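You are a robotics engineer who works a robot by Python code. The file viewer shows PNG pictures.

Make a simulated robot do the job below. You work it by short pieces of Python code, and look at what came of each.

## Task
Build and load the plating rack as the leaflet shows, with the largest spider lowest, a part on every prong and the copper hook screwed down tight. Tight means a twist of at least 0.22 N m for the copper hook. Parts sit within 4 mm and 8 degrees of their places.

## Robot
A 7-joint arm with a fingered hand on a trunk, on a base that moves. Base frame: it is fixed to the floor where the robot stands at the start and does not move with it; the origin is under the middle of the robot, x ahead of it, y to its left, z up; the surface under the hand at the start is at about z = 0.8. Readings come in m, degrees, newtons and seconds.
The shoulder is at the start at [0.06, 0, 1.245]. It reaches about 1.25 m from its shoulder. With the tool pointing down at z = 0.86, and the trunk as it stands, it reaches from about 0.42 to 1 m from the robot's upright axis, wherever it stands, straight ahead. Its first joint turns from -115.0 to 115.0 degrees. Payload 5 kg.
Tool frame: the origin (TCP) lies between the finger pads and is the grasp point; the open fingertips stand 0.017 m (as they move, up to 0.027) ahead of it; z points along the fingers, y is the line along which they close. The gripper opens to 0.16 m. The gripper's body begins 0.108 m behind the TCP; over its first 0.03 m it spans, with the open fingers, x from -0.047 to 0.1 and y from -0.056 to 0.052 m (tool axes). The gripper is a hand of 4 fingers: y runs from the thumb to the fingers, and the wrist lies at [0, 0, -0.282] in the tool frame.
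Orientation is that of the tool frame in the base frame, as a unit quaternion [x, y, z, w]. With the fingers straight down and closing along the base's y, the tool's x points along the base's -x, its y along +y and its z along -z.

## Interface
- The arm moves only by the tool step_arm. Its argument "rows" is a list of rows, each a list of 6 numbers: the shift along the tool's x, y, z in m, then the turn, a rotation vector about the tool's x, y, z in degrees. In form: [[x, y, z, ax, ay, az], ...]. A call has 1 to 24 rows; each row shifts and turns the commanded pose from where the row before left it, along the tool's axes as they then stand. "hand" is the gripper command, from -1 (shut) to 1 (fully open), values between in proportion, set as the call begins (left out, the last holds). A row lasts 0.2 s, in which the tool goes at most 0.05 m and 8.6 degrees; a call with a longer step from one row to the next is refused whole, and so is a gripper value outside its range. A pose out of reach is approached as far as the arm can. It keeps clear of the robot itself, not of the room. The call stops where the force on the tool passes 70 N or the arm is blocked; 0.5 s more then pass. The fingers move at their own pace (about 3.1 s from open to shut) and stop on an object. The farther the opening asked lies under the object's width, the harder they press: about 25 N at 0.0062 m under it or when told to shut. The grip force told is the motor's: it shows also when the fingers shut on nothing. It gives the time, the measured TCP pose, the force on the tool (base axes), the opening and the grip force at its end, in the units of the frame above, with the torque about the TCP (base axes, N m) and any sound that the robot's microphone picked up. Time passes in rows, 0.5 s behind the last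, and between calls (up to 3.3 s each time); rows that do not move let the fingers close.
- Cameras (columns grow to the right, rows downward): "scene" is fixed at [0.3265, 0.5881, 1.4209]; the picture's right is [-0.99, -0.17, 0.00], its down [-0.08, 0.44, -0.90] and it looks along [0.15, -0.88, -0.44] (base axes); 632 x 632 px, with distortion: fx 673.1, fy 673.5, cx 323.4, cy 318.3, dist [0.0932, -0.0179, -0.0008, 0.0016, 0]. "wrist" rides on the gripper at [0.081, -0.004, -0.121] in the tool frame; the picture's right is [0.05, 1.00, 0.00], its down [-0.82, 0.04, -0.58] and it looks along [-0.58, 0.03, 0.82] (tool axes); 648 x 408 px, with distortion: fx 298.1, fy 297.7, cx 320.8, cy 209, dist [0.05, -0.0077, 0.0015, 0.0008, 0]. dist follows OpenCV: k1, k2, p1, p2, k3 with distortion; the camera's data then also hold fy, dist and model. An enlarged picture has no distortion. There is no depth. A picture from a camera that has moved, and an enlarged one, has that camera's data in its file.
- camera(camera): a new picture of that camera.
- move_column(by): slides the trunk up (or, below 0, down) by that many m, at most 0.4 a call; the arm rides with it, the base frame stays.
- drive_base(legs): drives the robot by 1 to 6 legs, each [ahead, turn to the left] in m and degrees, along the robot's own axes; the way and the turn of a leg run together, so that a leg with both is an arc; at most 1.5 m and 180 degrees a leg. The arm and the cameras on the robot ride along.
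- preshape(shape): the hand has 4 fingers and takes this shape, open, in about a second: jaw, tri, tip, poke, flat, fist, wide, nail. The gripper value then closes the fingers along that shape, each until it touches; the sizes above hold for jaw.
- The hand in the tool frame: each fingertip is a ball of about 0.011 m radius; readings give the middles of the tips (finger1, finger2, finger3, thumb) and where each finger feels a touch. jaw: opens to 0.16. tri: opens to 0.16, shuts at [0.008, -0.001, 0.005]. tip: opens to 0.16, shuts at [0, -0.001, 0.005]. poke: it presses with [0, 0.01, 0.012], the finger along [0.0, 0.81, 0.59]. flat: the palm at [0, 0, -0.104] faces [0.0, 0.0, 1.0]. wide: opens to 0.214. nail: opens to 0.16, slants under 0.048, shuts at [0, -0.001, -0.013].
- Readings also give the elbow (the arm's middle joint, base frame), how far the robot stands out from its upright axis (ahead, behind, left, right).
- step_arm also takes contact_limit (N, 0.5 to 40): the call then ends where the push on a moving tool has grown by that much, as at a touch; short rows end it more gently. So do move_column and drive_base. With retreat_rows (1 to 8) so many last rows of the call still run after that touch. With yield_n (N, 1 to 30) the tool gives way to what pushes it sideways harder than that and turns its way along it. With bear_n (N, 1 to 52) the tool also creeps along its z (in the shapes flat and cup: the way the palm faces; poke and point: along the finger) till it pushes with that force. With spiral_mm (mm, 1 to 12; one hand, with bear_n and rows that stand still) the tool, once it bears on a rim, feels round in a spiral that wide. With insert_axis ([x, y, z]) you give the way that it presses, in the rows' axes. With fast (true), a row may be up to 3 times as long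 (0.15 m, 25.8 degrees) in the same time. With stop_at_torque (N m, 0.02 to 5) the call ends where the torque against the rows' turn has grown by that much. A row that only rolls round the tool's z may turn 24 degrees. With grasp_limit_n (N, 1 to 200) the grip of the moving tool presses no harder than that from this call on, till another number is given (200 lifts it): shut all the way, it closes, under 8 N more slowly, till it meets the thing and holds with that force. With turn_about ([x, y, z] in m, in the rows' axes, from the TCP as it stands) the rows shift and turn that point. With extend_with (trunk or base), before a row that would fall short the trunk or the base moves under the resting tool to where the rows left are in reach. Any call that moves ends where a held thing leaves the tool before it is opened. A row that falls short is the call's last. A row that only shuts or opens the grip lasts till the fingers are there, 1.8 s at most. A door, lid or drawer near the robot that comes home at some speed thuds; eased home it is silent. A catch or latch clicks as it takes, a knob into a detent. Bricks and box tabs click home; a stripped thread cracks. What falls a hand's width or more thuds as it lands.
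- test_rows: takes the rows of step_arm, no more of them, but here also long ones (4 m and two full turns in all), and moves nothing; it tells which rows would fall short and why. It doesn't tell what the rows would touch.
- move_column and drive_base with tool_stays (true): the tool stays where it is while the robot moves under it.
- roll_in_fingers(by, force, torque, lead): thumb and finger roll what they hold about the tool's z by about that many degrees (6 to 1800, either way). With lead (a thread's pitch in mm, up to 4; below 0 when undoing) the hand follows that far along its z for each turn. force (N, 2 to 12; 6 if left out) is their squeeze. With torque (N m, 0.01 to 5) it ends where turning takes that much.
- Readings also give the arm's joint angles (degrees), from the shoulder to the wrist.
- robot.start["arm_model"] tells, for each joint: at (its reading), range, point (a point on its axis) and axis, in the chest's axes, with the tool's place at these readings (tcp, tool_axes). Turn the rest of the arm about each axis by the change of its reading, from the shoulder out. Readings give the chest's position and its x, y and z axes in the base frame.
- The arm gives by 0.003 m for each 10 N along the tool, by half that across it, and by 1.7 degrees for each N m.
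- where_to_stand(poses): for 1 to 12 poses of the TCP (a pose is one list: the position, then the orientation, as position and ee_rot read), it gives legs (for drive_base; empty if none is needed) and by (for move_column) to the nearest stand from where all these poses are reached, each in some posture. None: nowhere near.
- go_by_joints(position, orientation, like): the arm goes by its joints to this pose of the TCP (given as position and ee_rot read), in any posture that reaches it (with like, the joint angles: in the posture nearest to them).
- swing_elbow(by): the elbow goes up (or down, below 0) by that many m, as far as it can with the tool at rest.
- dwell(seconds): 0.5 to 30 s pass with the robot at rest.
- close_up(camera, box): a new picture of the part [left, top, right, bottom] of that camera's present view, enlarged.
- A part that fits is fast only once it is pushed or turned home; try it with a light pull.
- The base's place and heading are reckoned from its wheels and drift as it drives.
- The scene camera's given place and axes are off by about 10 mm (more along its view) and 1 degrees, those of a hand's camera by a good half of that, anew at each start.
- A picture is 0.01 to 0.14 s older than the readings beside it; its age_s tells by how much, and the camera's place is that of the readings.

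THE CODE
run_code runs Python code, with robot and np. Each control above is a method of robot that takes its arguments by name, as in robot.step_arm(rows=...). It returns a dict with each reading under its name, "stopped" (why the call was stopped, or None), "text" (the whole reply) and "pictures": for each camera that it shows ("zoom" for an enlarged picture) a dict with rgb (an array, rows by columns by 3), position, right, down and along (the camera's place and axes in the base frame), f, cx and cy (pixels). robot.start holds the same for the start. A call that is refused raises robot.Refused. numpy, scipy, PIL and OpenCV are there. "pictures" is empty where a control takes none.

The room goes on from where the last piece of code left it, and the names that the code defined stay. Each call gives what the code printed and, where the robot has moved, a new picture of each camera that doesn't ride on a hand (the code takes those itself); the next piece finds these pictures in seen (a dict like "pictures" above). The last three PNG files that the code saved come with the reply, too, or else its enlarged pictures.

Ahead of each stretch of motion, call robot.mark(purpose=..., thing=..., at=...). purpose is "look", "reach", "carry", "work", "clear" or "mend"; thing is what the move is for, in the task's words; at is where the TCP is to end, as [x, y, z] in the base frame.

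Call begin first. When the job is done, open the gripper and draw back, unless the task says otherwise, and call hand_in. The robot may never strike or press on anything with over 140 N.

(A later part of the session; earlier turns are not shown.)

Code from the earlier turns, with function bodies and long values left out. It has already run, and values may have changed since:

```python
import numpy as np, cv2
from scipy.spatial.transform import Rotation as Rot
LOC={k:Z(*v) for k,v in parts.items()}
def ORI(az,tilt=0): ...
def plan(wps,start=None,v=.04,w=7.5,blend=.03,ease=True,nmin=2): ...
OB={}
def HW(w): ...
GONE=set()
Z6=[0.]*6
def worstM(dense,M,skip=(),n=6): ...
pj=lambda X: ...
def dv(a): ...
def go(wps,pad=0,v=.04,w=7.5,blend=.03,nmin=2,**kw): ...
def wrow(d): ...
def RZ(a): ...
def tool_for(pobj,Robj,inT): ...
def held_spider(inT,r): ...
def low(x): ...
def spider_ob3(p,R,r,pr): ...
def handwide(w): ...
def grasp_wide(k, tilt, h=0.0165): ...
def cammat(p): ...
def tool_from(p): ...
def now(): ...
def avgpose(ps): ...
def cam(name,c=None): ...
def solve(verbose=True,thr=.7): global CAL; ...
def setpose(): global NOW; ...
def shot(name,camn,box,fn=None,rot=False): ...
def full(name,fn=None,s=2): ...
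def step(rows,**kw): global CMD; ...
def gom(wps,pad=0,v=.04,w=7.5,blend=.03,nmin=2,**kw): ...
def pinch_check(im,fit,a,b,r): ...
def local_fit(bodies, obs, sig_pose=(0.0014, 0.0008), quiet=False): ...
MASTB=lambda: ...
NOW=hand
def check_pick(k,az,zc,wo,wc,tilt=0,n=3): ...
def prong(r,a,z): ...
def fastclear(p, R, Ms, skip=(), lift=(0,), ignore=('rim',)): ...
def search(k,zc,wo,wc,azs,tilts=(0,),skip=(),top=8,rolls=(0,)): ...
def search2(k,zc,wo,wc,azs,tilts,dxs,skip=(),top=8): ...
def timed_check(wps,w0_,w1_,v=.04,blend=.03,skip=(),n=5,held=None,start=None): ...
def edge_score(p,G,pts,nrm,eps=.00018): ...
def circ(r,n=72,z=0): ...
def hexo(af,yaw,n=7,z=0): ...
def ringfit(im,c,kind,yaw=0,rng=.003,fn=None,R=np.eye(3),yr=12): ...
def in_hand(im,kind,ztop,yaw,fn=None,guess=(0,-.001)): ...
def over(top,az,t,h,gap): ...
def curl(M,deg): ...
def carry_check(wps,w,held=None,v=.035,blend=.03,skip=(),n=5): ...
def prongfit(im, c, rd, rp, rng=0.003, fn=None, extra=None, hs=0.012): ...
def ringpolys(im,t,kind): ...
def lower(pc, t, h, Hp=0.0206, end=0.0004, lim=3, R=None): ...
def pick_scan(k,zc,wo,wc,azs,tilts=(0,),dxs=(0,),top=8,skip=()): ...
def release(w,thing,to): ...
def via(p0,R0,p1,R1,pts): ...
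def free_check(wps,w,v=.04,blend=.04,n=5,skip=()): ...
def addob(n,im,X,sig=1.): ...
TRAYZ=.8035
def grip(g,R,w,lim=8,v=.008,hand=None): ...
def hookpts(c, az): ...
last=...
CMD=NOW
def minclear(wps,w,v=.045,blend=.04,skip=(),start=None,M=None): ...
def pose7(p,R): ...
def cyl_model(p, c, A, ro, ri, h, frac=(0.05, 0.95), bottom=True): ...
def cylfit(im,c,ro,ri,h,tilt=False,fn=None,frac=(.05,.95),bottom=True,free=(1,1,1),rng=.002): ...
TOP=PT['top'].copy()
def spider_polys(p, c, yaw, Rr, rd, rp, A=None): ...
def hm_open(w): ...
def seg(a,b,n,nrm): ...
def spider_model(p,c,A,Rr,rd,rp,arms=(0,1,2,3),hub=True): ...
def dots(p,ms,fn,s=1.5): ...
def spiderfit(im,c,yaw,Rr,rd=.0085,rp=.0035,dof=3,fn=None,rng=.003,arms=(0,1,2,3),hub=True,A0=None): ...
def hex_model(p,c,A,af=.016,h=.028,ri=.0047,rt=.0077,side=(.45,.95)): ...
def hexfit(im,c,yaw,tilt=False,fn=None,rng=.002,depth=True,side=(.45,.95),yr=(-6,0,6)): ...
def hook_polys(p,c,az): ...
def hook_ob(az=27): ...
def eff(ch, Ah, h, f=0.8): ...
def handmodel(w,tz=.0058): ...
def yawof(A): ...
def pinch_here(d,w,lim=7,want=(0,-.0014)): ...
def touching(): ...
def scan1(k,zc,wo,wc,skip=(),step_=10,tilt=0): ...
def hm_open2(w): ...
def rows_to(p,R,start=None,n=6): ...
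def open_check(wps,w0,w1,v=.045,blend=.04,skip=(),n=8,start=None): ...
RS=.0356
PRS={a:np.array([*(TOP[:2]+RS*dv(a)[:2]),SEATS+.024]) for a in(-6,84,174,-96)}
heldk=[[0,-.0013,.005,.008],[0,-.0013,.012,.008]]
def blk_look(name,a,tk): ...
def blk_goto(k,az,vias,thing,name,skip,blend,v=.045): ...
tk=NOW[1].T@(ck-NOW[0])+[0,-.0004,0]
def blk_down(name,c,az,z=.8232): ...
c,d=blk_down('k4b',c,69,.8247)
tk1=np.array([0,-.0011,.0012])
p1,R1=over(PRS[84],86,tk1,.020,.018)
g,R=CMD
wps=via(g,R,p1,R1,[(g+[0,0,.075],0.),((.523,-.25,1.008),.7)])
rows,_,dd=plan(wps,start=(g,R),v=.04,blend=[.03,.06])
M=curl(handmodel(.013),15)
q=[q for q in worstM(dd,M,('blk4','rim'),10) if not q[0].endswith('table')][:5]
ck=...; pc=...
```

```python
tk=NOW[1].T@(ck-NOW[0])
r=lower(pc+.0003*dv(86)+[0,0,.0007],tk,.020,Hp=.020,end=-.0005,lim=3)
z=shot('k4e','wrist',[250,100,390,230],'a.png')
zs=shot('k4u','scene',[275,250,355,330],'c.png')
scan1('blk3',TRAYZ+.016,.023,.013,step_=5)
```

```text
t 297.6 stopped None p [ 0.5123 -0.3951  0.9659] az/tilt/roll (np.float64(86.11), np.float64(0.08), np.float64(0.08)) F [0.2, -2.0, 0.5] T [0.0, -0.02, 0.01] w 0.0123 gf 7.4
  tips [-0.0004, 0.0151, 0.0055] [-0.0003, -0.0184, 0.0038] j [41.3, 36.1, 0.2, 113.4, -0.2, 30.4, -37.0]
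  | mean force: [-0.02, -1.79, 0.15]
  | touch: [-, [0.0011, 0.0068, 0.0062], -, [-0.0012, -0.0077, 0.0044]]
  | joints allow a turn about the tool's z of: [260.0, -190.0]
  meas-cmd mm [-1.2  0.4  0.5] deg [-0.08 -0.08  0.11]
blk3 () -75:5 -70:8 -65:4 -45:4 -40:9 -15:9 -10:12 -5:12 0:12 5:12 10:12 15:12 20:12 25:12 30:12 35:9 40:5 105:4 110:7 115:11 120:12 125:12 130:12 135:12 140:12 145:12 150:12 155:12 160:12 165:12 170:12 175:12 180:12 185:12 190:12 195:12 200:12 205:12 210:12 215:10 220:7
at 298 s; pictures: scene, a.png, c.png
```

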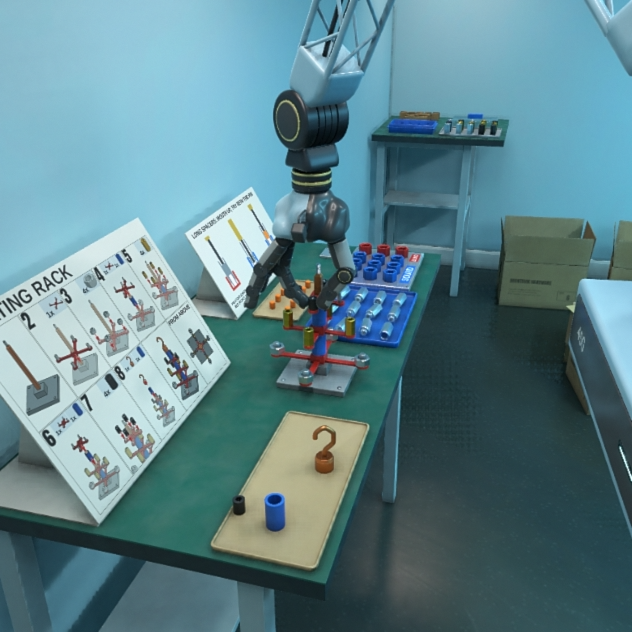

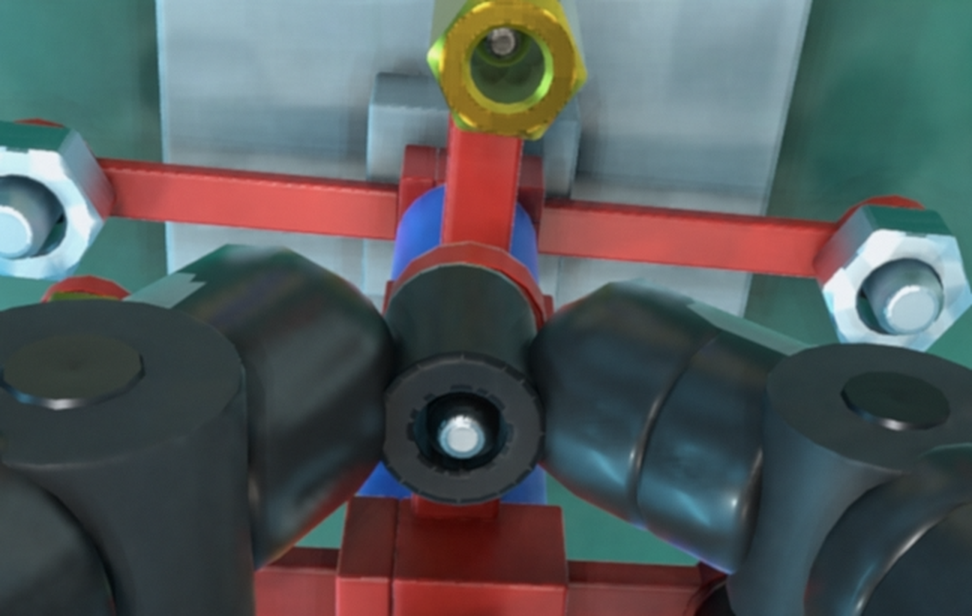

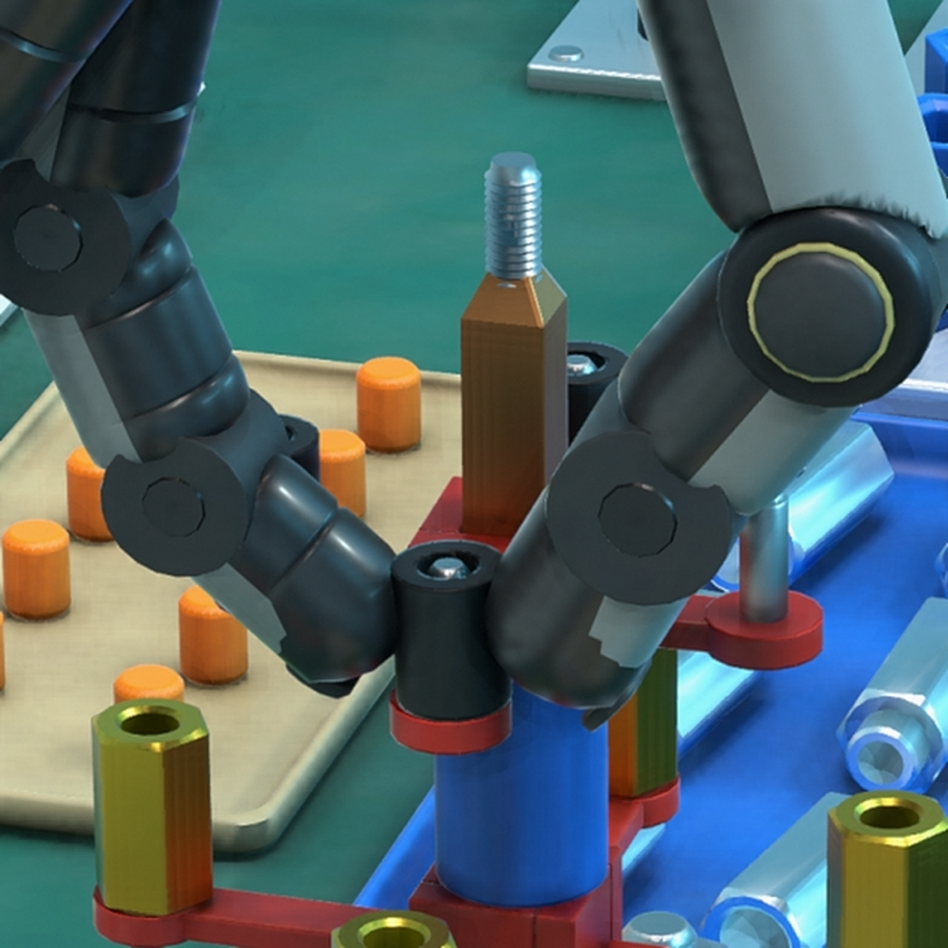

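```python
release(.024,'third black bush',NOW[0]+[0,0,.04])
OB['k84']=[(PRS[84][0],PRS[84][1],.008,.946,.9665)]
c=blk_goto('blk3',171,[[0,0,.04],((.52,-.31,1.005),.2),((.545,-.15,.96),.75)],'fourth black bush','k3a',('k84','Sr'),[.022,.04,.06,.035],v=.048)
im=full('wrist','w.png')
```

```text
t 299.3 stopped None p [ 0.5123 -0.3947  0.9659] az/tilt/roll (np.float64(86.11), np.float64(0.08), np.float64(0.08)) F [-0.1, 0.0, 0.4] T [-0.02, -0.01, 0.02] w 0.0242 gf 0.0
  tips [-0.0001, 0.0221, 0.0063] [-0.0001, -0.0241, 0.0039] j [41.3, 36.1, 0.2, 113.4, -0.2, 30.4, -37.0]
  | mean force: [0.07, -0.41, 0.11]
  | joints allow a turn about the tool's z of: [260.0, -190.0]
  meas-cmd mm [-1.2  0.8  0.5] deg [-0.08 -0.08  0.11]
[('th-blk3', 21.7), ('f2-k-6', 21.9), ('f2-blk3', 22.5), ('th-mast', 26.5), ('th-sp2', 26.6)]
[('th-table', 3.0), ('f2-table', 4.0), ('f1-table', 24.0), ('f3-table', 24.0), ('f2-blue3', 33.4)]
t 302.9 stopped None p [ 0.5496 -0.0718  0.8577] az/tilt/roll (np.float64(171.28), np.float64(0.24), np.float64(-0.1)) F [-0.2, -1.3, 0.1] T [-0.02, -0.01, 0.0] w 0.0246 gf 0.1
  tips [-0.0001, 0.0221, 0.0063] [-0.0001, -0.0241, 0.0039] j [15.8, 42.6, 8.4, 127.2, -29.8, 11.8, -61.5]
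  | joints allow a turn about the tool's z of: [330.0, -150.0]
  meas-cmd mm [-1.4  2.5 -0.3] deg [-0.13 -0.22  0.28]
cyl [ 0.5499 -0.0751  0.823 ] x [-0.34 -1.11  0.02] axis [0. 0.] score 4.24
[-0.0003 -0.0023  0.0349]
at 303 s; pictures: scene, a.png, w.png
```

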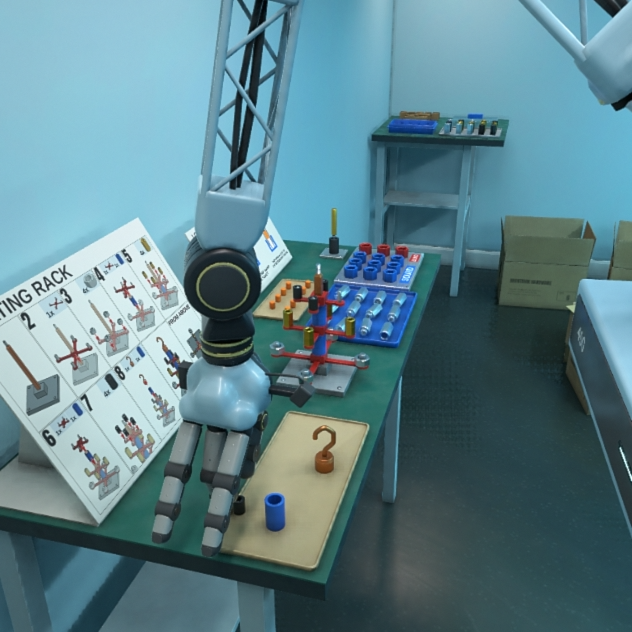

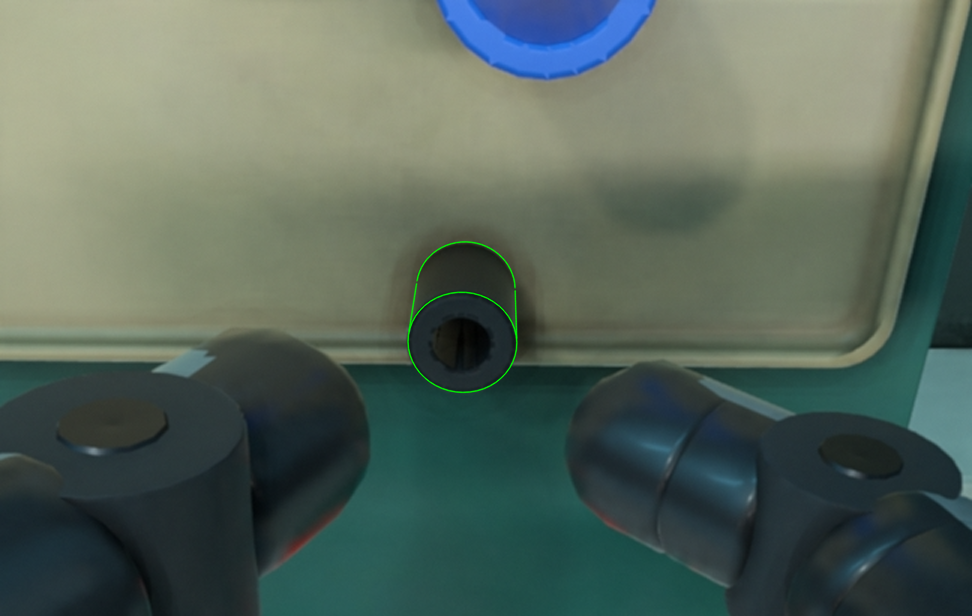

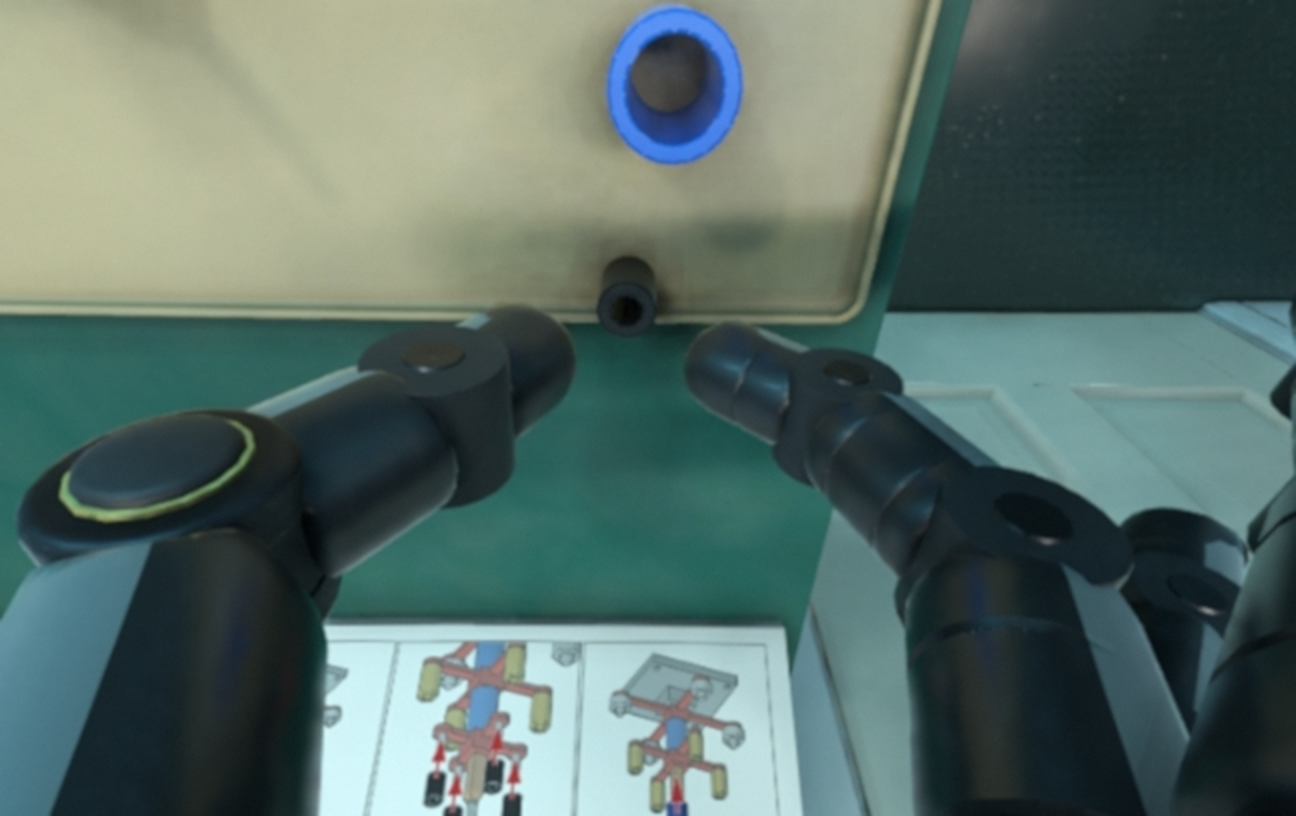

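```python
c,d=blk_down('k3b',c,172,.8238)
tk1=np.array([0,-.0011,.0005])
p1,R1=over(PRS[174],174,tk1,.020,.018);g,R=CMD
wps=via(g,R,p1,R1,[(g+[0,0,.08],0.),((.475,-.26,1.008),.9),((.462,-.40,1.007),1.)])
rows,_,dd=plan(wps,start=(g,R),v=.04,blend=[.03,.06,.015]);M=curl(handmodel(.013),15);M['held']=np.array(heldk)
q=[q for q in worstM(dd,M,('blk3','rim'),10) if not q[0].endswith('table')][:5];print(len(rows),q)
if q[0][1]>7 and np.hypot(d[0],d[1]+.0014)<.003 and np.linalg.norm(last['contact_force'])<4:
    robot.mark(purpose='carry',thing='fourth black bush',at=[float(v) for v in p1-[0,0,.038]])
    r=pinch_here(d,.004)
    if last['grip_width']>.009 and last['gripper_force']>3:
        r=go(wps,v=.04,blend=[.03,.06,.015])
        GONE.add('blk3');OB.pop('blk3',None)
        ck,pc=blk_look('k3c',174,np.array([0,-.0011,d[2]-.0003]))
```

```text
t 304.0 stopped None p [ 0.5501 -0.0726  0.8244] az/tilt/roll (np.float64(171.62), np.float64(0.08), np.float64(0.47)) F [0.5, -0.3, 0.1] T [0.01, 0.02, -0.01] w 0.0246 gf 0.0
  tips [-0.0001, 0.0221, 0.0063] [-0.0001, -0.0241, 0.0039] j [14.7, 46.7, 6.6, 126.0, -30.8, 8.7, -61.3]
  | joints allow a turn about the tool's z of: [330.0, -150.0]
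  meas-cmd mm [-1.1  2.4  0.5] deg [ 0.27 -0.35 -0.18]
cyl [ 0.5498 -0.0741  0.8227] x [-1.05 -0.38  0.12] axis [0. 0.] score 5.12
[ 0.0001 -0.0007  0.002 ]
14 [('held-Sr', 18.5), ('held-mast', 20.1), ('th-mast', 20.6), ('th-Sr', 21.6), ('f2-mast', 22.3)]
t 305.7 stopped None p [ 0.5493 -0.0748  0.8243] az/tilt/roll (np.float64(171.74), np.float64(0.09), np.float64(0.35)) F [-0.5, 0.0, 3.0] T [0.02, 0.02, 0.03] w 0.0122 gf 6.7
  tips [0.0004, 0.0167, 0.0065] [-0.0003, -0.0184, 0.004] j [14.6, 46.8, 6.5, 126.0, -30.8, 8.5, -61.3]
  | touch: [-, [-0.0015, 0.0083, 0.0058], -, [0.0009, -0.0082, 0.0037]]
  | joints allow a turn about the tool's z of: [330.0, -150.0]
  meas-cmd mm [-2.  -0.5  0.4] deg [ 0.16 -0.34 -0.06]
t 309.0 stopped None p [ 0.4729 -0.4301  1.005 ] az/tilt/roll (np.float64(173.93), np.float64(0.45), np.float64(0.14)) F [0.1, -0.1, -0.3] T [-0.01, 0.0, -0.01] w 0.0121 gf 7.0
  tips [0.0004, 0.0167, 0.0065] [-0.0003, -0.0184, 0.004] j [65.9, 34.6, 24.7, 113.8, -23.1, 36.2, -110.2]
  | touch: [-, [-0.0014, 0.0081, 0.0057], -, [0.0013, -0.0066, 0.0034]]
  | joints allow a turn about the tool's z of: [360.0, -100.0]
  meas-cmd mm [-2.7 -0.2  0.3] deg [ 0.09 -0.46 -0.07]
cyl [ 0.4748 -0.4311  1.0042] x [-0.55  0.98  0.42] axis [0. 0.] score 5.02
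  in tool [-0.0008 -0.0005  0.0012]
prong [ 0.4747 -0.4321  0.9462] shift mm [-0.82 -1.15] score 5.18
[0.0001 0.001  0.038 ]
at 309 s; pictures: scene, c.png, a.png, b.png
```

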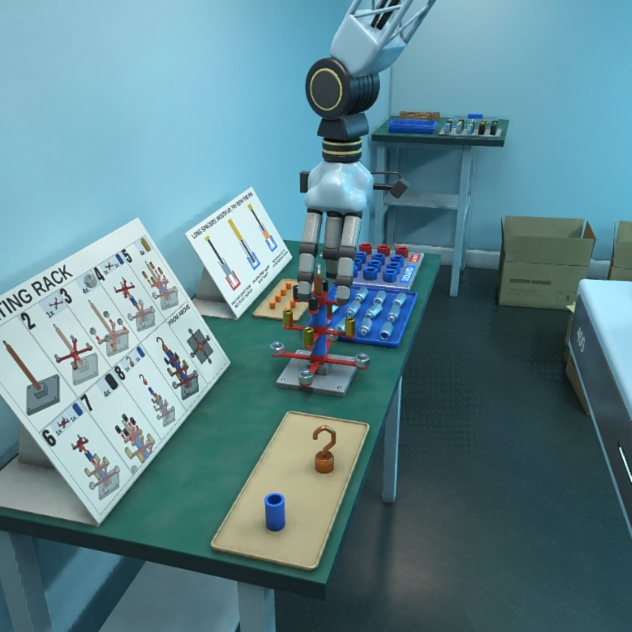

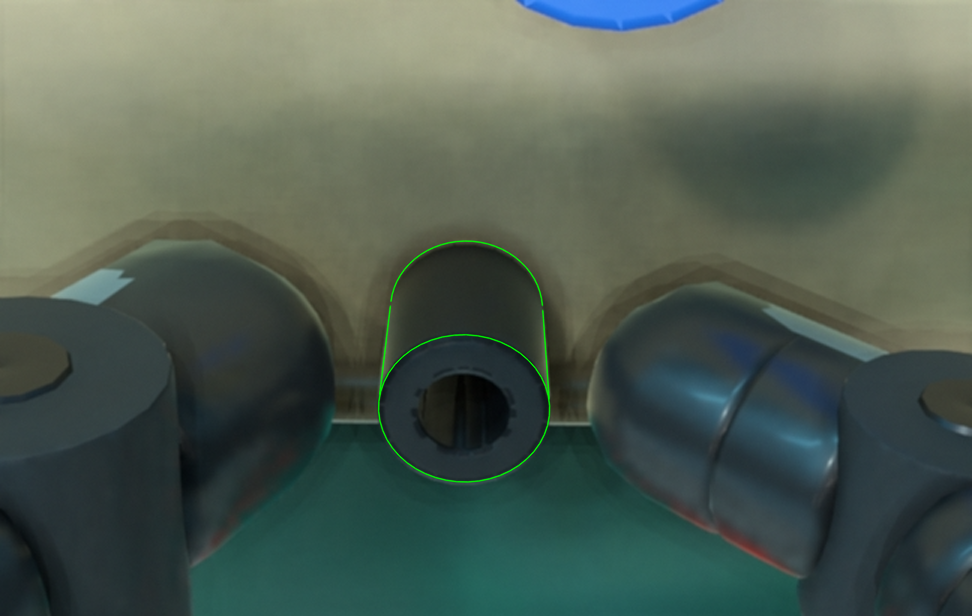

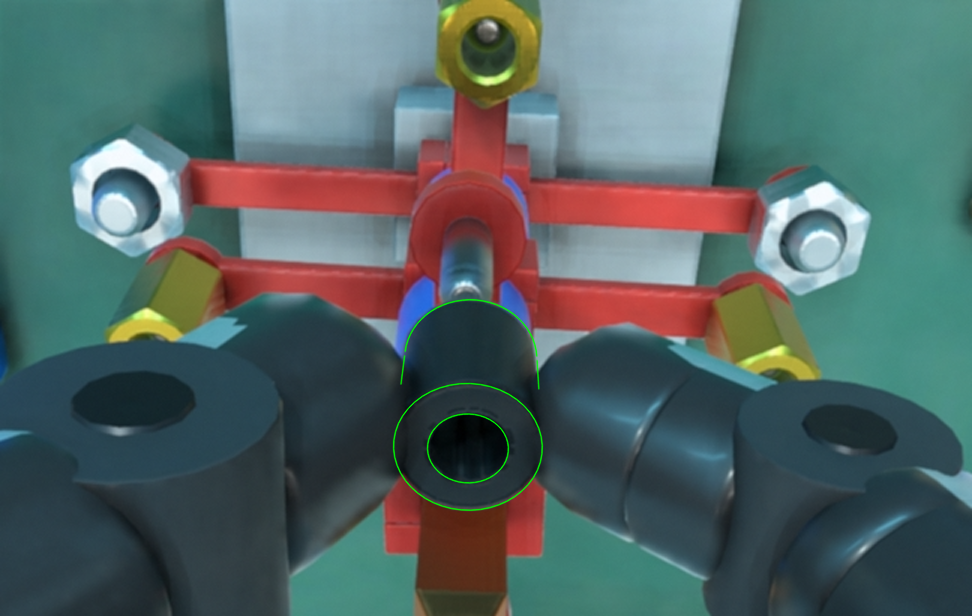

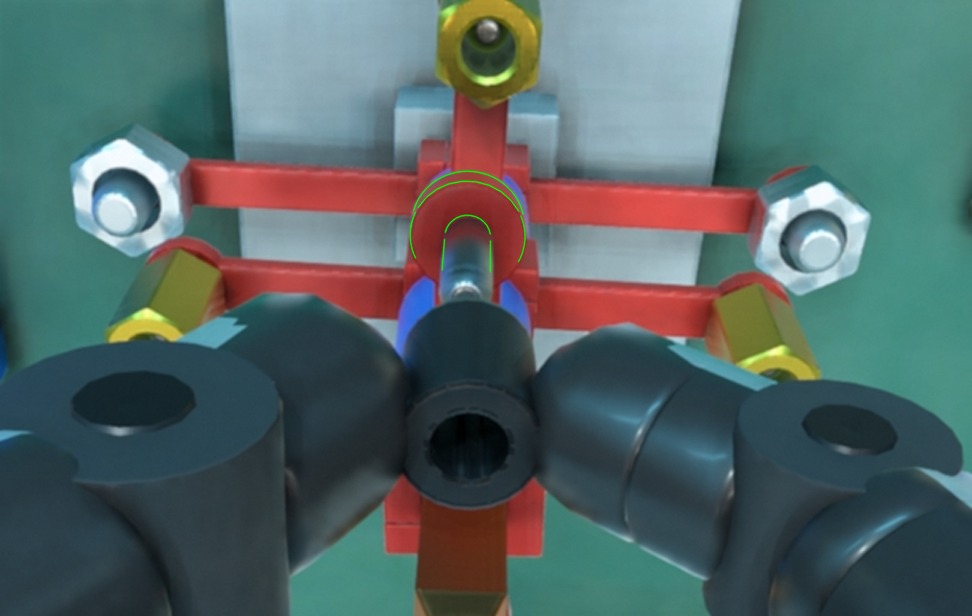

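```python
tk=NOW[1].T@(ck-NOW[0])
r=lower(pc,tk,.020,Hp=.020,end=-.0003,lim=3)
z=shot('k3e','wrist',[250,100,390,230],'a.png')
zs=shot('lf','scene',[95,320,225,450],'b.png')
zs=shot('lf2','scene',[0,210,240,530],'c.png')
```

```text
t 311.6 stopped None p [ 0.4747 -0.4298  0.966 ] az/tilt/roll (np.float64(173.93), np.float64(0.46), np.float64(0.02)) F [-1.0, -0.4, 2.1] T [0.0, 0.0, -0.01] w 0.0122 gf 6.8
  tips [0.0004, 0.0167, 0.0065] [-0.0003, -0.0184, 0.004] j [64.1, 37.9, 22.4, 114.0, -25.2, 32.6, -108.4]
  | mean force: [-1.09, 0.27, 1.85]
  | touch: [-, [-0.0018, 0.0079, 0.0064], -, [0.0021, -0.0082, 0.0034]]
  | joints allow a turn about the tool's z of: [360.0, -100.0]
  meas-cmd mm [-0.6  1.1 -0.4] deg [-0.02 -0.46 -0.07]
at 312 s; pictures: scene, a.png, b.png, c.png
```

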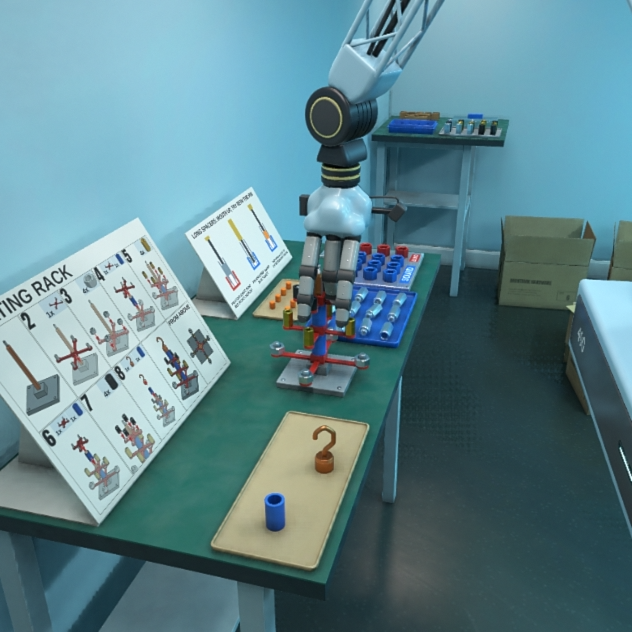

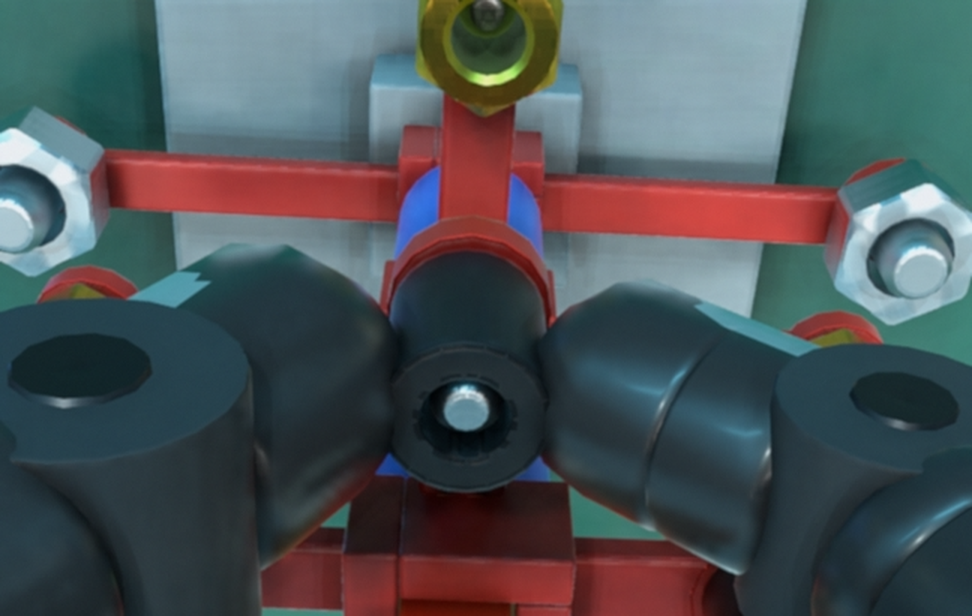

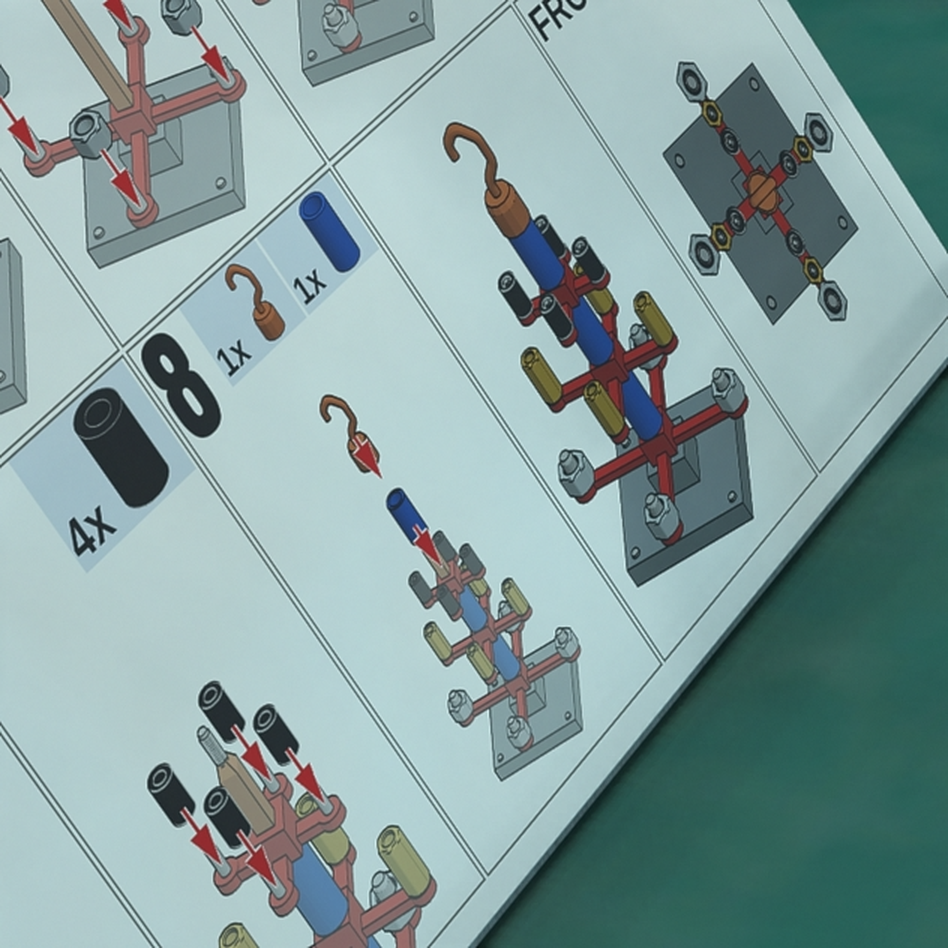

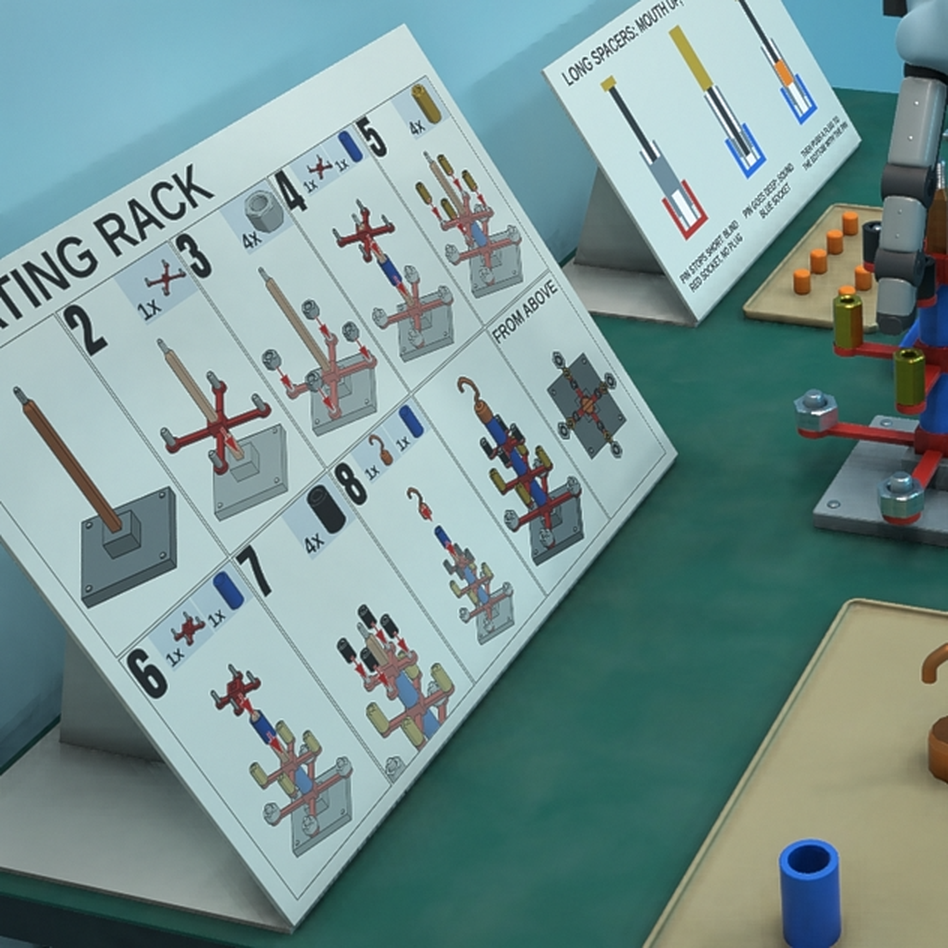

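```python
release(.024,'fourth black bush',NOW[0]+[0,0,.04])
OB['k174']=[(PRS[174][0],PRS[174][1],.008,.946,.9665)]
p0,R0=CMD
R1=ORI(185);p1=np.array([*LOC['blue3'][:2],.882])-R1@[0,-.0013,0]
wps=via(p0,R0,p1,R1,[(p0+[0,0,.04],0.),((.462,-.33,1.005),.3),((.495,-.085,.935),1.)])
rows=open_check(wps,.024,.035,v=.048,blend=[.02,.05,.035],skip=('k174',))
q=minclear(wps,.03,blend=[.02,.05,.035],skip=('k174','Sr'))
if q[0][1]>8:
    robot.mark(purpose='reach',thing='third blue spacer',at=[float(p1[0]),float(p1[1]),.840])
    r=step(rows,hand=HW(.035))
    z=shot('b3a','wrist',[220,60,420,220])
    c,A=cylfit('b3a',[*LOC['blue3'][:2],TRAYZ+.040],.0123,.0088,.04,fn='a.png',rng=.003);print(NOW[1].T@(c-NOW[0]))
zs=shot('all1','scene',[260,250,380,400],'b.png')
```

```text
t 313.5 stopped None p [ 0.475  -0.4297  0.9655] az/tilt/roll (np.float64(173.93), np.float64(0.46), np.float64(0.02)) F [0.9, 0.0, -0.2] T [0.01, 0.02, -0.02] w 0.0221 gf 0.1
  tips [-0.0006, 0.0223, 0.0064] [0.0, -0.0238, 0.0036] j [64.1, 37.9, 22.4, 114.0, -25.2, 32.5, -108.3]
  | mean force: [-0.19, 0.02, 0.58]
  | joints allow a turn about the tool's z of: [360.0, -100.0]
  meas-cmd mm [-0.3  1.2 -0.9] deg [-0.02 -0.46 -0.07]
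11 [('f2-Sr', 8.7), ('th-Sr', 8.7), ('th-k-96', 15.9), ('f2-k84', 17.4), ('th-mast', 21.5), ('f2-mast', 24.1), ('th-sp2', 24.4), ('f2-sp2', 24.5)]
t 316.2 stopped None p [ 0.5009 -0.0578  0.8821] az/tilt/roll (np.float64(184.7), np.float64(0.11), np.float64(-0.23)) F [-0.6, -0.7, 0.1] T [0.04, 0.01, -0.02] w 0.0335 gf 0.0
  tips [-0.001, 0.0279, 0.0064] [-0.0007, -0.0309, 0.0038] j [18.5, 38.3, 12.4, 134.6, -46.2, 10.9, -57.8]
  | joints allow a turn about the tool's z of: [350.0, -140.0]
  meas-cmd mm [2.2 1.3 0.1] deg [-0.22 -0.12 -0.3 ]
cyl [ 0.4978 -0.0614  0.8452] x [ 0.91 -0.33 -2.04] axis [0. 0.] score 5.43
[ 0.0038 -0.0025  0.0371]
at 316 s; pictures: scene, a.png, b.png
```

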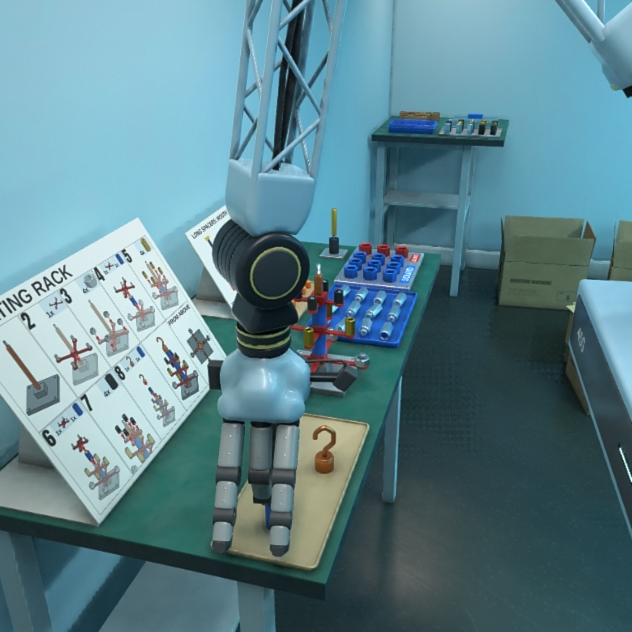

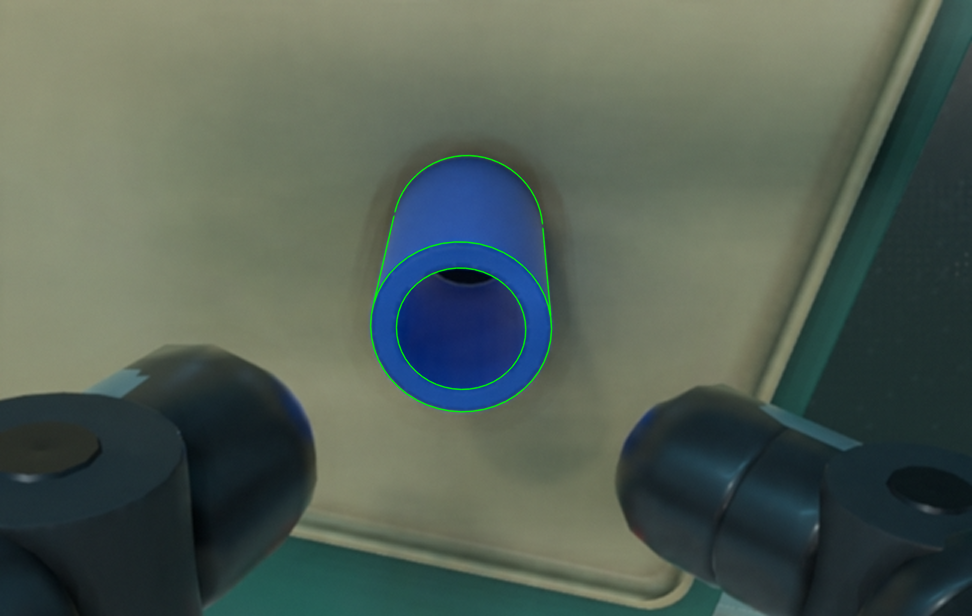

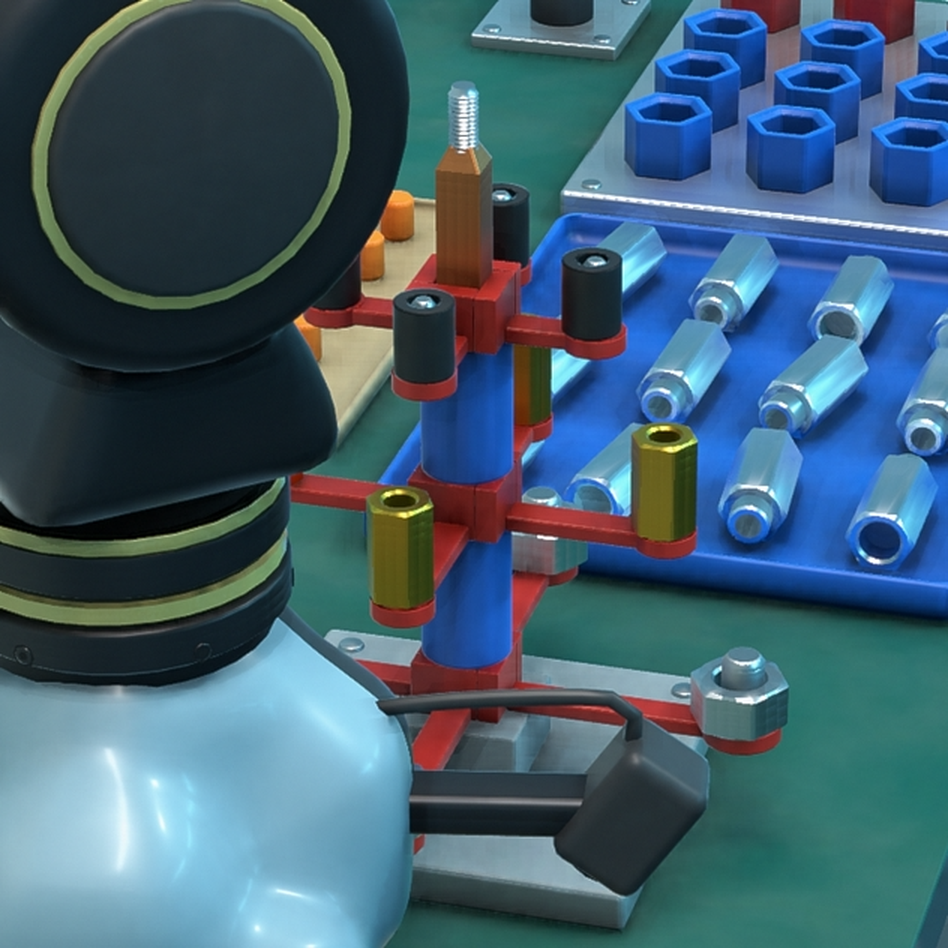

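```python
R=ORI(185);g=np.array([c[0]+.0005,c[1],.8405])-R@[0,-.0013,0]
r=gom([(g+[0,0,.022],R),(g,R)],v=.016,blend=.008)
z=shot('b3b','wrist',[230,90,410,240])
c,A=cylfit('b3b',c,.0123,.0088,.04,fn='c.png',frac=(.5,.95));d=NOW[1].T@(c-NOW[0]);print(d)
if np.hypot(d[0],d[1]+.0014)<.003 and not touching():
    tb=np.array([0,-.0010,d[2]])
    R1=ORI(200);p1=TOP+[-.001,0,.012+.040]-R1@tb
    robot.mark(purpose='carry',thing='third blue spacer',at=[float(v) for v in p1-[0,0,.064]])
    r=pinch_here(d,.012,lim=9)
    if last['grip_width']>.017 and last['gripper_force']>3:
        p0,R0=CMD
        wps=via(p0,R0,p1,R1,[(p0+[0,0,.06],0.),((.506,-.27,1.066),.8)])
        held=[[0,-.0014,tb[2]+s,.0125] for s in(.0125,.02,.0275)]+[[.009*np.cos(a),-.0014+.009*np.sin(a),tb[2]+.037,.003] for a in np.arange(0,6.28,.785)]
        rows=carry_check(wps,.022,held=held,v=.04,blend=[.04,.06],skip=('blue3','rim'),n=6)
        r=go(wps,v=.04,blend=[.04,.06])
        GONE.add('blue3');OB.pop('blue3',None)
        z=shot('b3c','wrist',[220,50,420,240])
        cc,A=cylfit('b3c',NOW[0]+NOW[1]@tb,.0123,.0088,.040,frac=(.55,.95),tilt=True)
        tb=NOW[1].T@(cc-NOW[0]);print(tb)
        ks=[ringfit('b3c',[*PRS[a][:2],.9662],'blk',0,rng=.004)[0] for a in(84,-96,174)];print(np.mean(ks[:2],0),ks[2]-RS*dv(174))
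        p=cam('b3c');dots(p,cyl_model(p,cc,A,.0123,.0088,.04)+cyl_model(p,TOP,np.eye(3),.004,0,.016)+[k+circ(.0079,30)[0] for k in ks],'a.png')
        zs=shot('b3s','scene',[285,205,355,305]);p=cam('b3s')
        dots(p,cyl_model(p,cc,A,.0123,.0088,.04)+cyl_model(p,TOP,np.eye(3),.004,0,.016),'b.png')
```

```text
t 317.6 stopped None p [ 0.4957 -0.0595  0.8403] az/tilt/roll (np.float64(185.27), np.float64(-0.1), np.float64(0.23)) F [0.3, 0.1, 0.7] T [-0.01, 0.0, 0.01] w 0.0335 gf 0.1
  tips [-0.001, 0.0279, 0.0064] [-0.0007, -0.0309, 0.0038] j [13.3, 43.3, 5.5, 133.9, -48.7, 4.6, -55.9]
  | joints allow a turn about the tool's z of: [350.0, -150.0]
  meas-cmd mm [0.1 1.1 0.2] deg [0.01 0.05 0.  ]
cyl [ 0.4976 -0.0598  0.8446] x [-1.58 -0.33  0.54] axis [0. 0.] score 6.17
[-0.0024  0.0002 -0.0041]
t 318.9 stopped None p [ 0.4984 -0.0587  0.8395] az/tilt/roll (np.float64(185.27), np.float64(-0.1), np.float64(0.23)) F [-1.0, -0.2, 0.7] T [-0.04, -0.02, 0.02] w 0.0213 gf 9.1
  tips [0.0004, 0.0195, 0.0059] [-0.0004, -0.0236, 0.0039] j [13.0, 43.4, 5.7, 133.7, -48.5, 4.8, -55.7]
  | touch: [-, [-0.0006, 0.0119, 0.0058], -, [-0.0011, -0.0129, 0.0038]]
  | joints allow a turn about the tool's z of: [350.0, -140.0]
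  meas-cmd mm [ 0.6  0.1 -0.7] deg [0.01 0.05 0.  ]
14 rows [('held-mast', 12.0), ('th-mast', 30.5), ('f2-mast', 35.3), ('th-hook', 49.9)]
t 322.1 stopped None p [ 0.5085 -0.4342  1.0596] az/tilt/roll (np.float64(199.81), np.float64(0.34), np.float64(-0.06)) F [0.1, 0.2, -0.1] T [0.05, 0.01, -0.01] w 0.0213 gf 8.8
  tips [0.0004, 0.0195, 0.0059] [-0.0004, -0.0236, 0.0039] j [68.7, 33.4, 31.7, 108.8, -24.2, 44.3, -133.5]
  | touch: [-, [0.0001, 0.0119, 0.0059], -, [-0.0012, -0.0117, 0.0046]]
  | joints allow a turn about the tool's z of: [360.0, -70.0]
  meas-cmd mm [-1.1 -0.4  1.5] deg [ 0.06 -0.34 -0.19]
cyl [ 0.5105 -0.4354  1.0649] x [ 0.11  2.12 -0.22 -2.13 -0.56] axis [-0.56  2.13] score 6.51
[-0.0017 -0.0011 -0.0055]
ring [ 0.5139 -0.3992  0.9662] shift mm [-0.78  0.05] yaw 0.4 score 4.46
ring [ 0.5064 -0.4716  0.9662] shift mm [-0.77 -1.46] yaw 0.1 score 4.78
ring [ 0.4756 -0.4326  0.9662] shift mm [ 0.09 -1.61] yaw -1.8 score 5.08
[ 0.5101 -0.4354  0.9662] [ 0.511  -0.4363  0.9662]
at 322 s; pictures: scene, c.png, a.png, b.png
```

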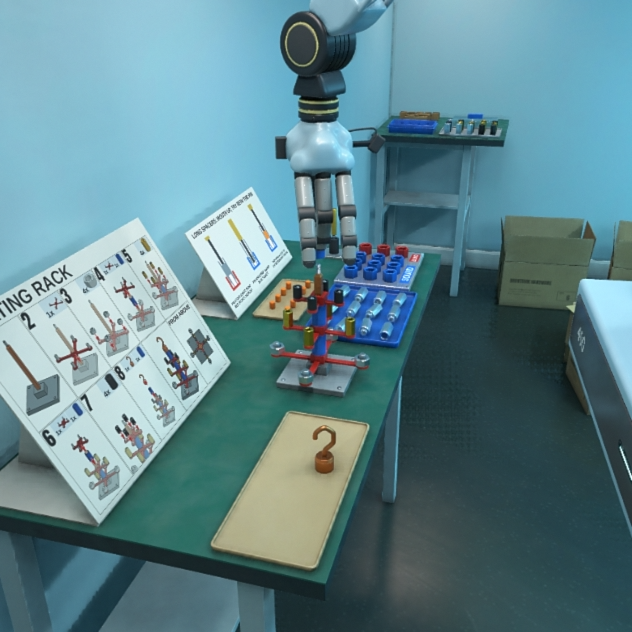

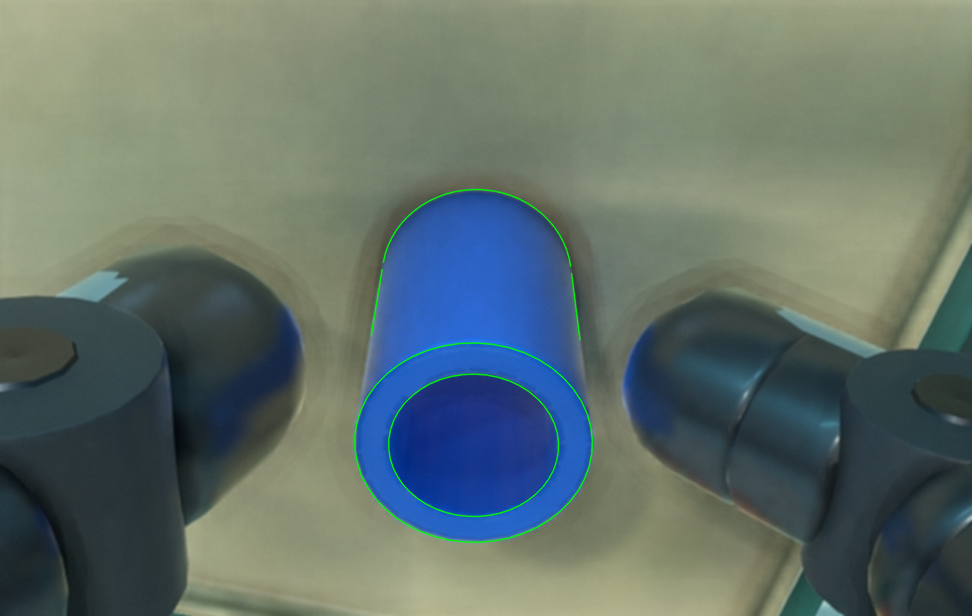

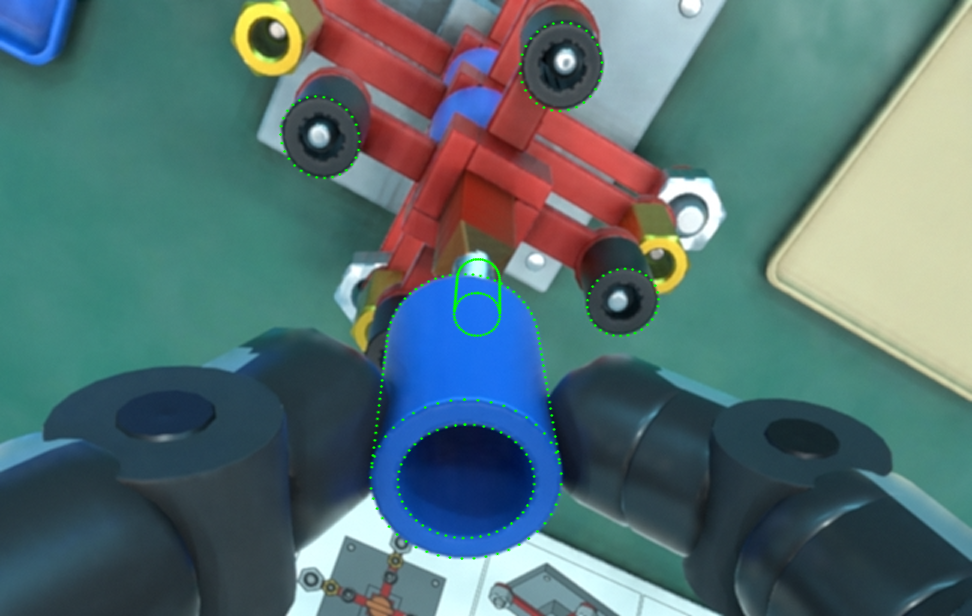

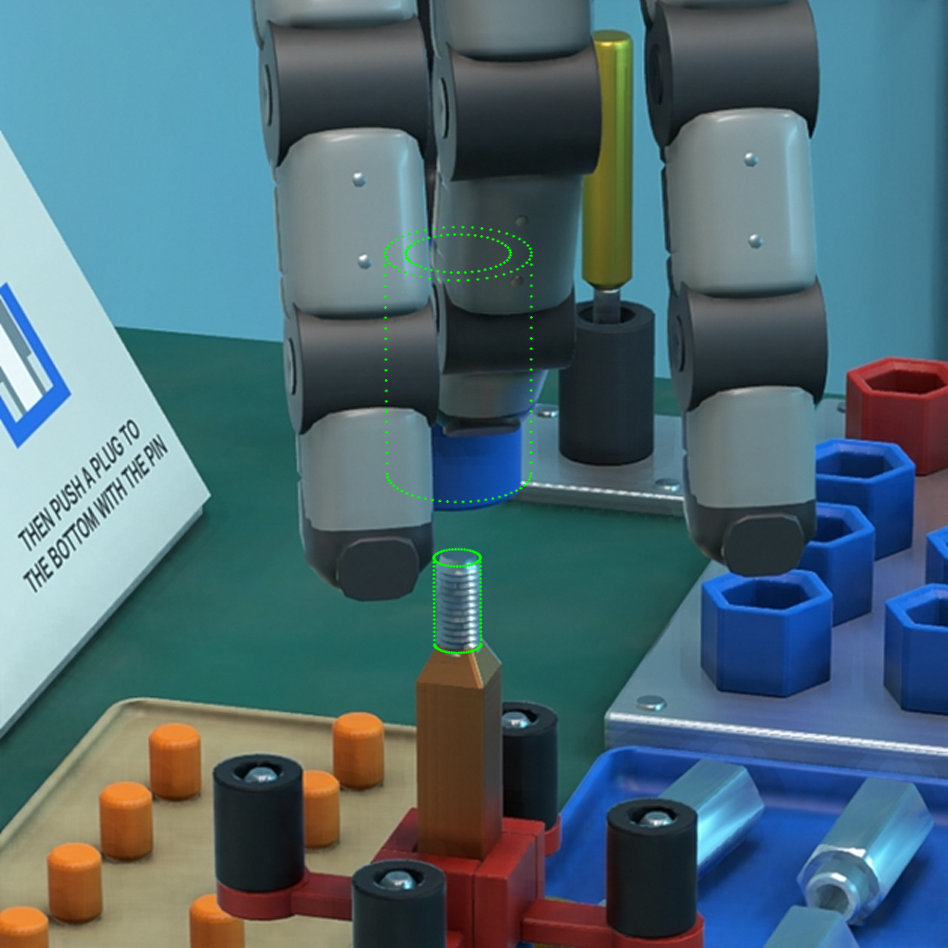

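```python
rot=[float(v) for v in CMD[1].T@[1.5,.3,0]]
r1=wrow([-.0009,.0005,-.004])[:3]+rot
Rn=CMD[1]@Rot.from_rotvec(np.radians(rot)).as_matrix();dn=lambda d:[float(v) for v in Rn.T@[0,0,-d]]+[0,0,0]
r=step([r1]+[dn(.005)]*11+[dn(.003),dn(.002),dn(.002),dn(.0015),Z6,Z6],contact_limit=4)
z=shot('b3d','wrist',[220,50,420,240])
cc,A=cylfit('b3d',NOW[0]+NOW[1]@tb,.0123,.0088,.040,frac=(.55,.95),tilt=True,fn='a.png');print(NOW[1].T@(cc-NOW[0]))
zs=shot('b3t','scene',[280,235,360,325],'b.png')
```

```text
t 325.9 stopped None p [ 0.5076 -0.432   0.9921] az/tilt/roll (np.float64(200.15), np.float64(0.49), np.float64(1.43)) F [0.0, -0.3, 3.1] T [-0.03, -0.01, -0.02] w 0.0214 gf 8.7
  tips [0.0, 0.0194, 0.0052] [-0.0004, -0.0236, 0.0039] j [66.9, 39.2, 29.0, 109.1, -26.9, 39.6, -132.2]
  | mean force: [-0.42, -1.43, 3.16]
  | touch: [-, [0.0, 0.0107, 0.0054], -, [-0.002, -0.0133, 0.0034]]
  | joints allow a turn about the tool's z of: [360.0, -70.0]
  meas-cmd mm [-1.1  1.3  1.5] deg [ 0.01 -0.27  0.15]
cyl [ 0.5098 -0.4339  0.9986] x [ 0.31  0.33 -0.75 -0.18  0.2 ] axis [0.2  0.18] score 6.65
[-0.0015 -0.0014 -0.0063]
at 326 s; pictures: scene, a.png, b.png
```

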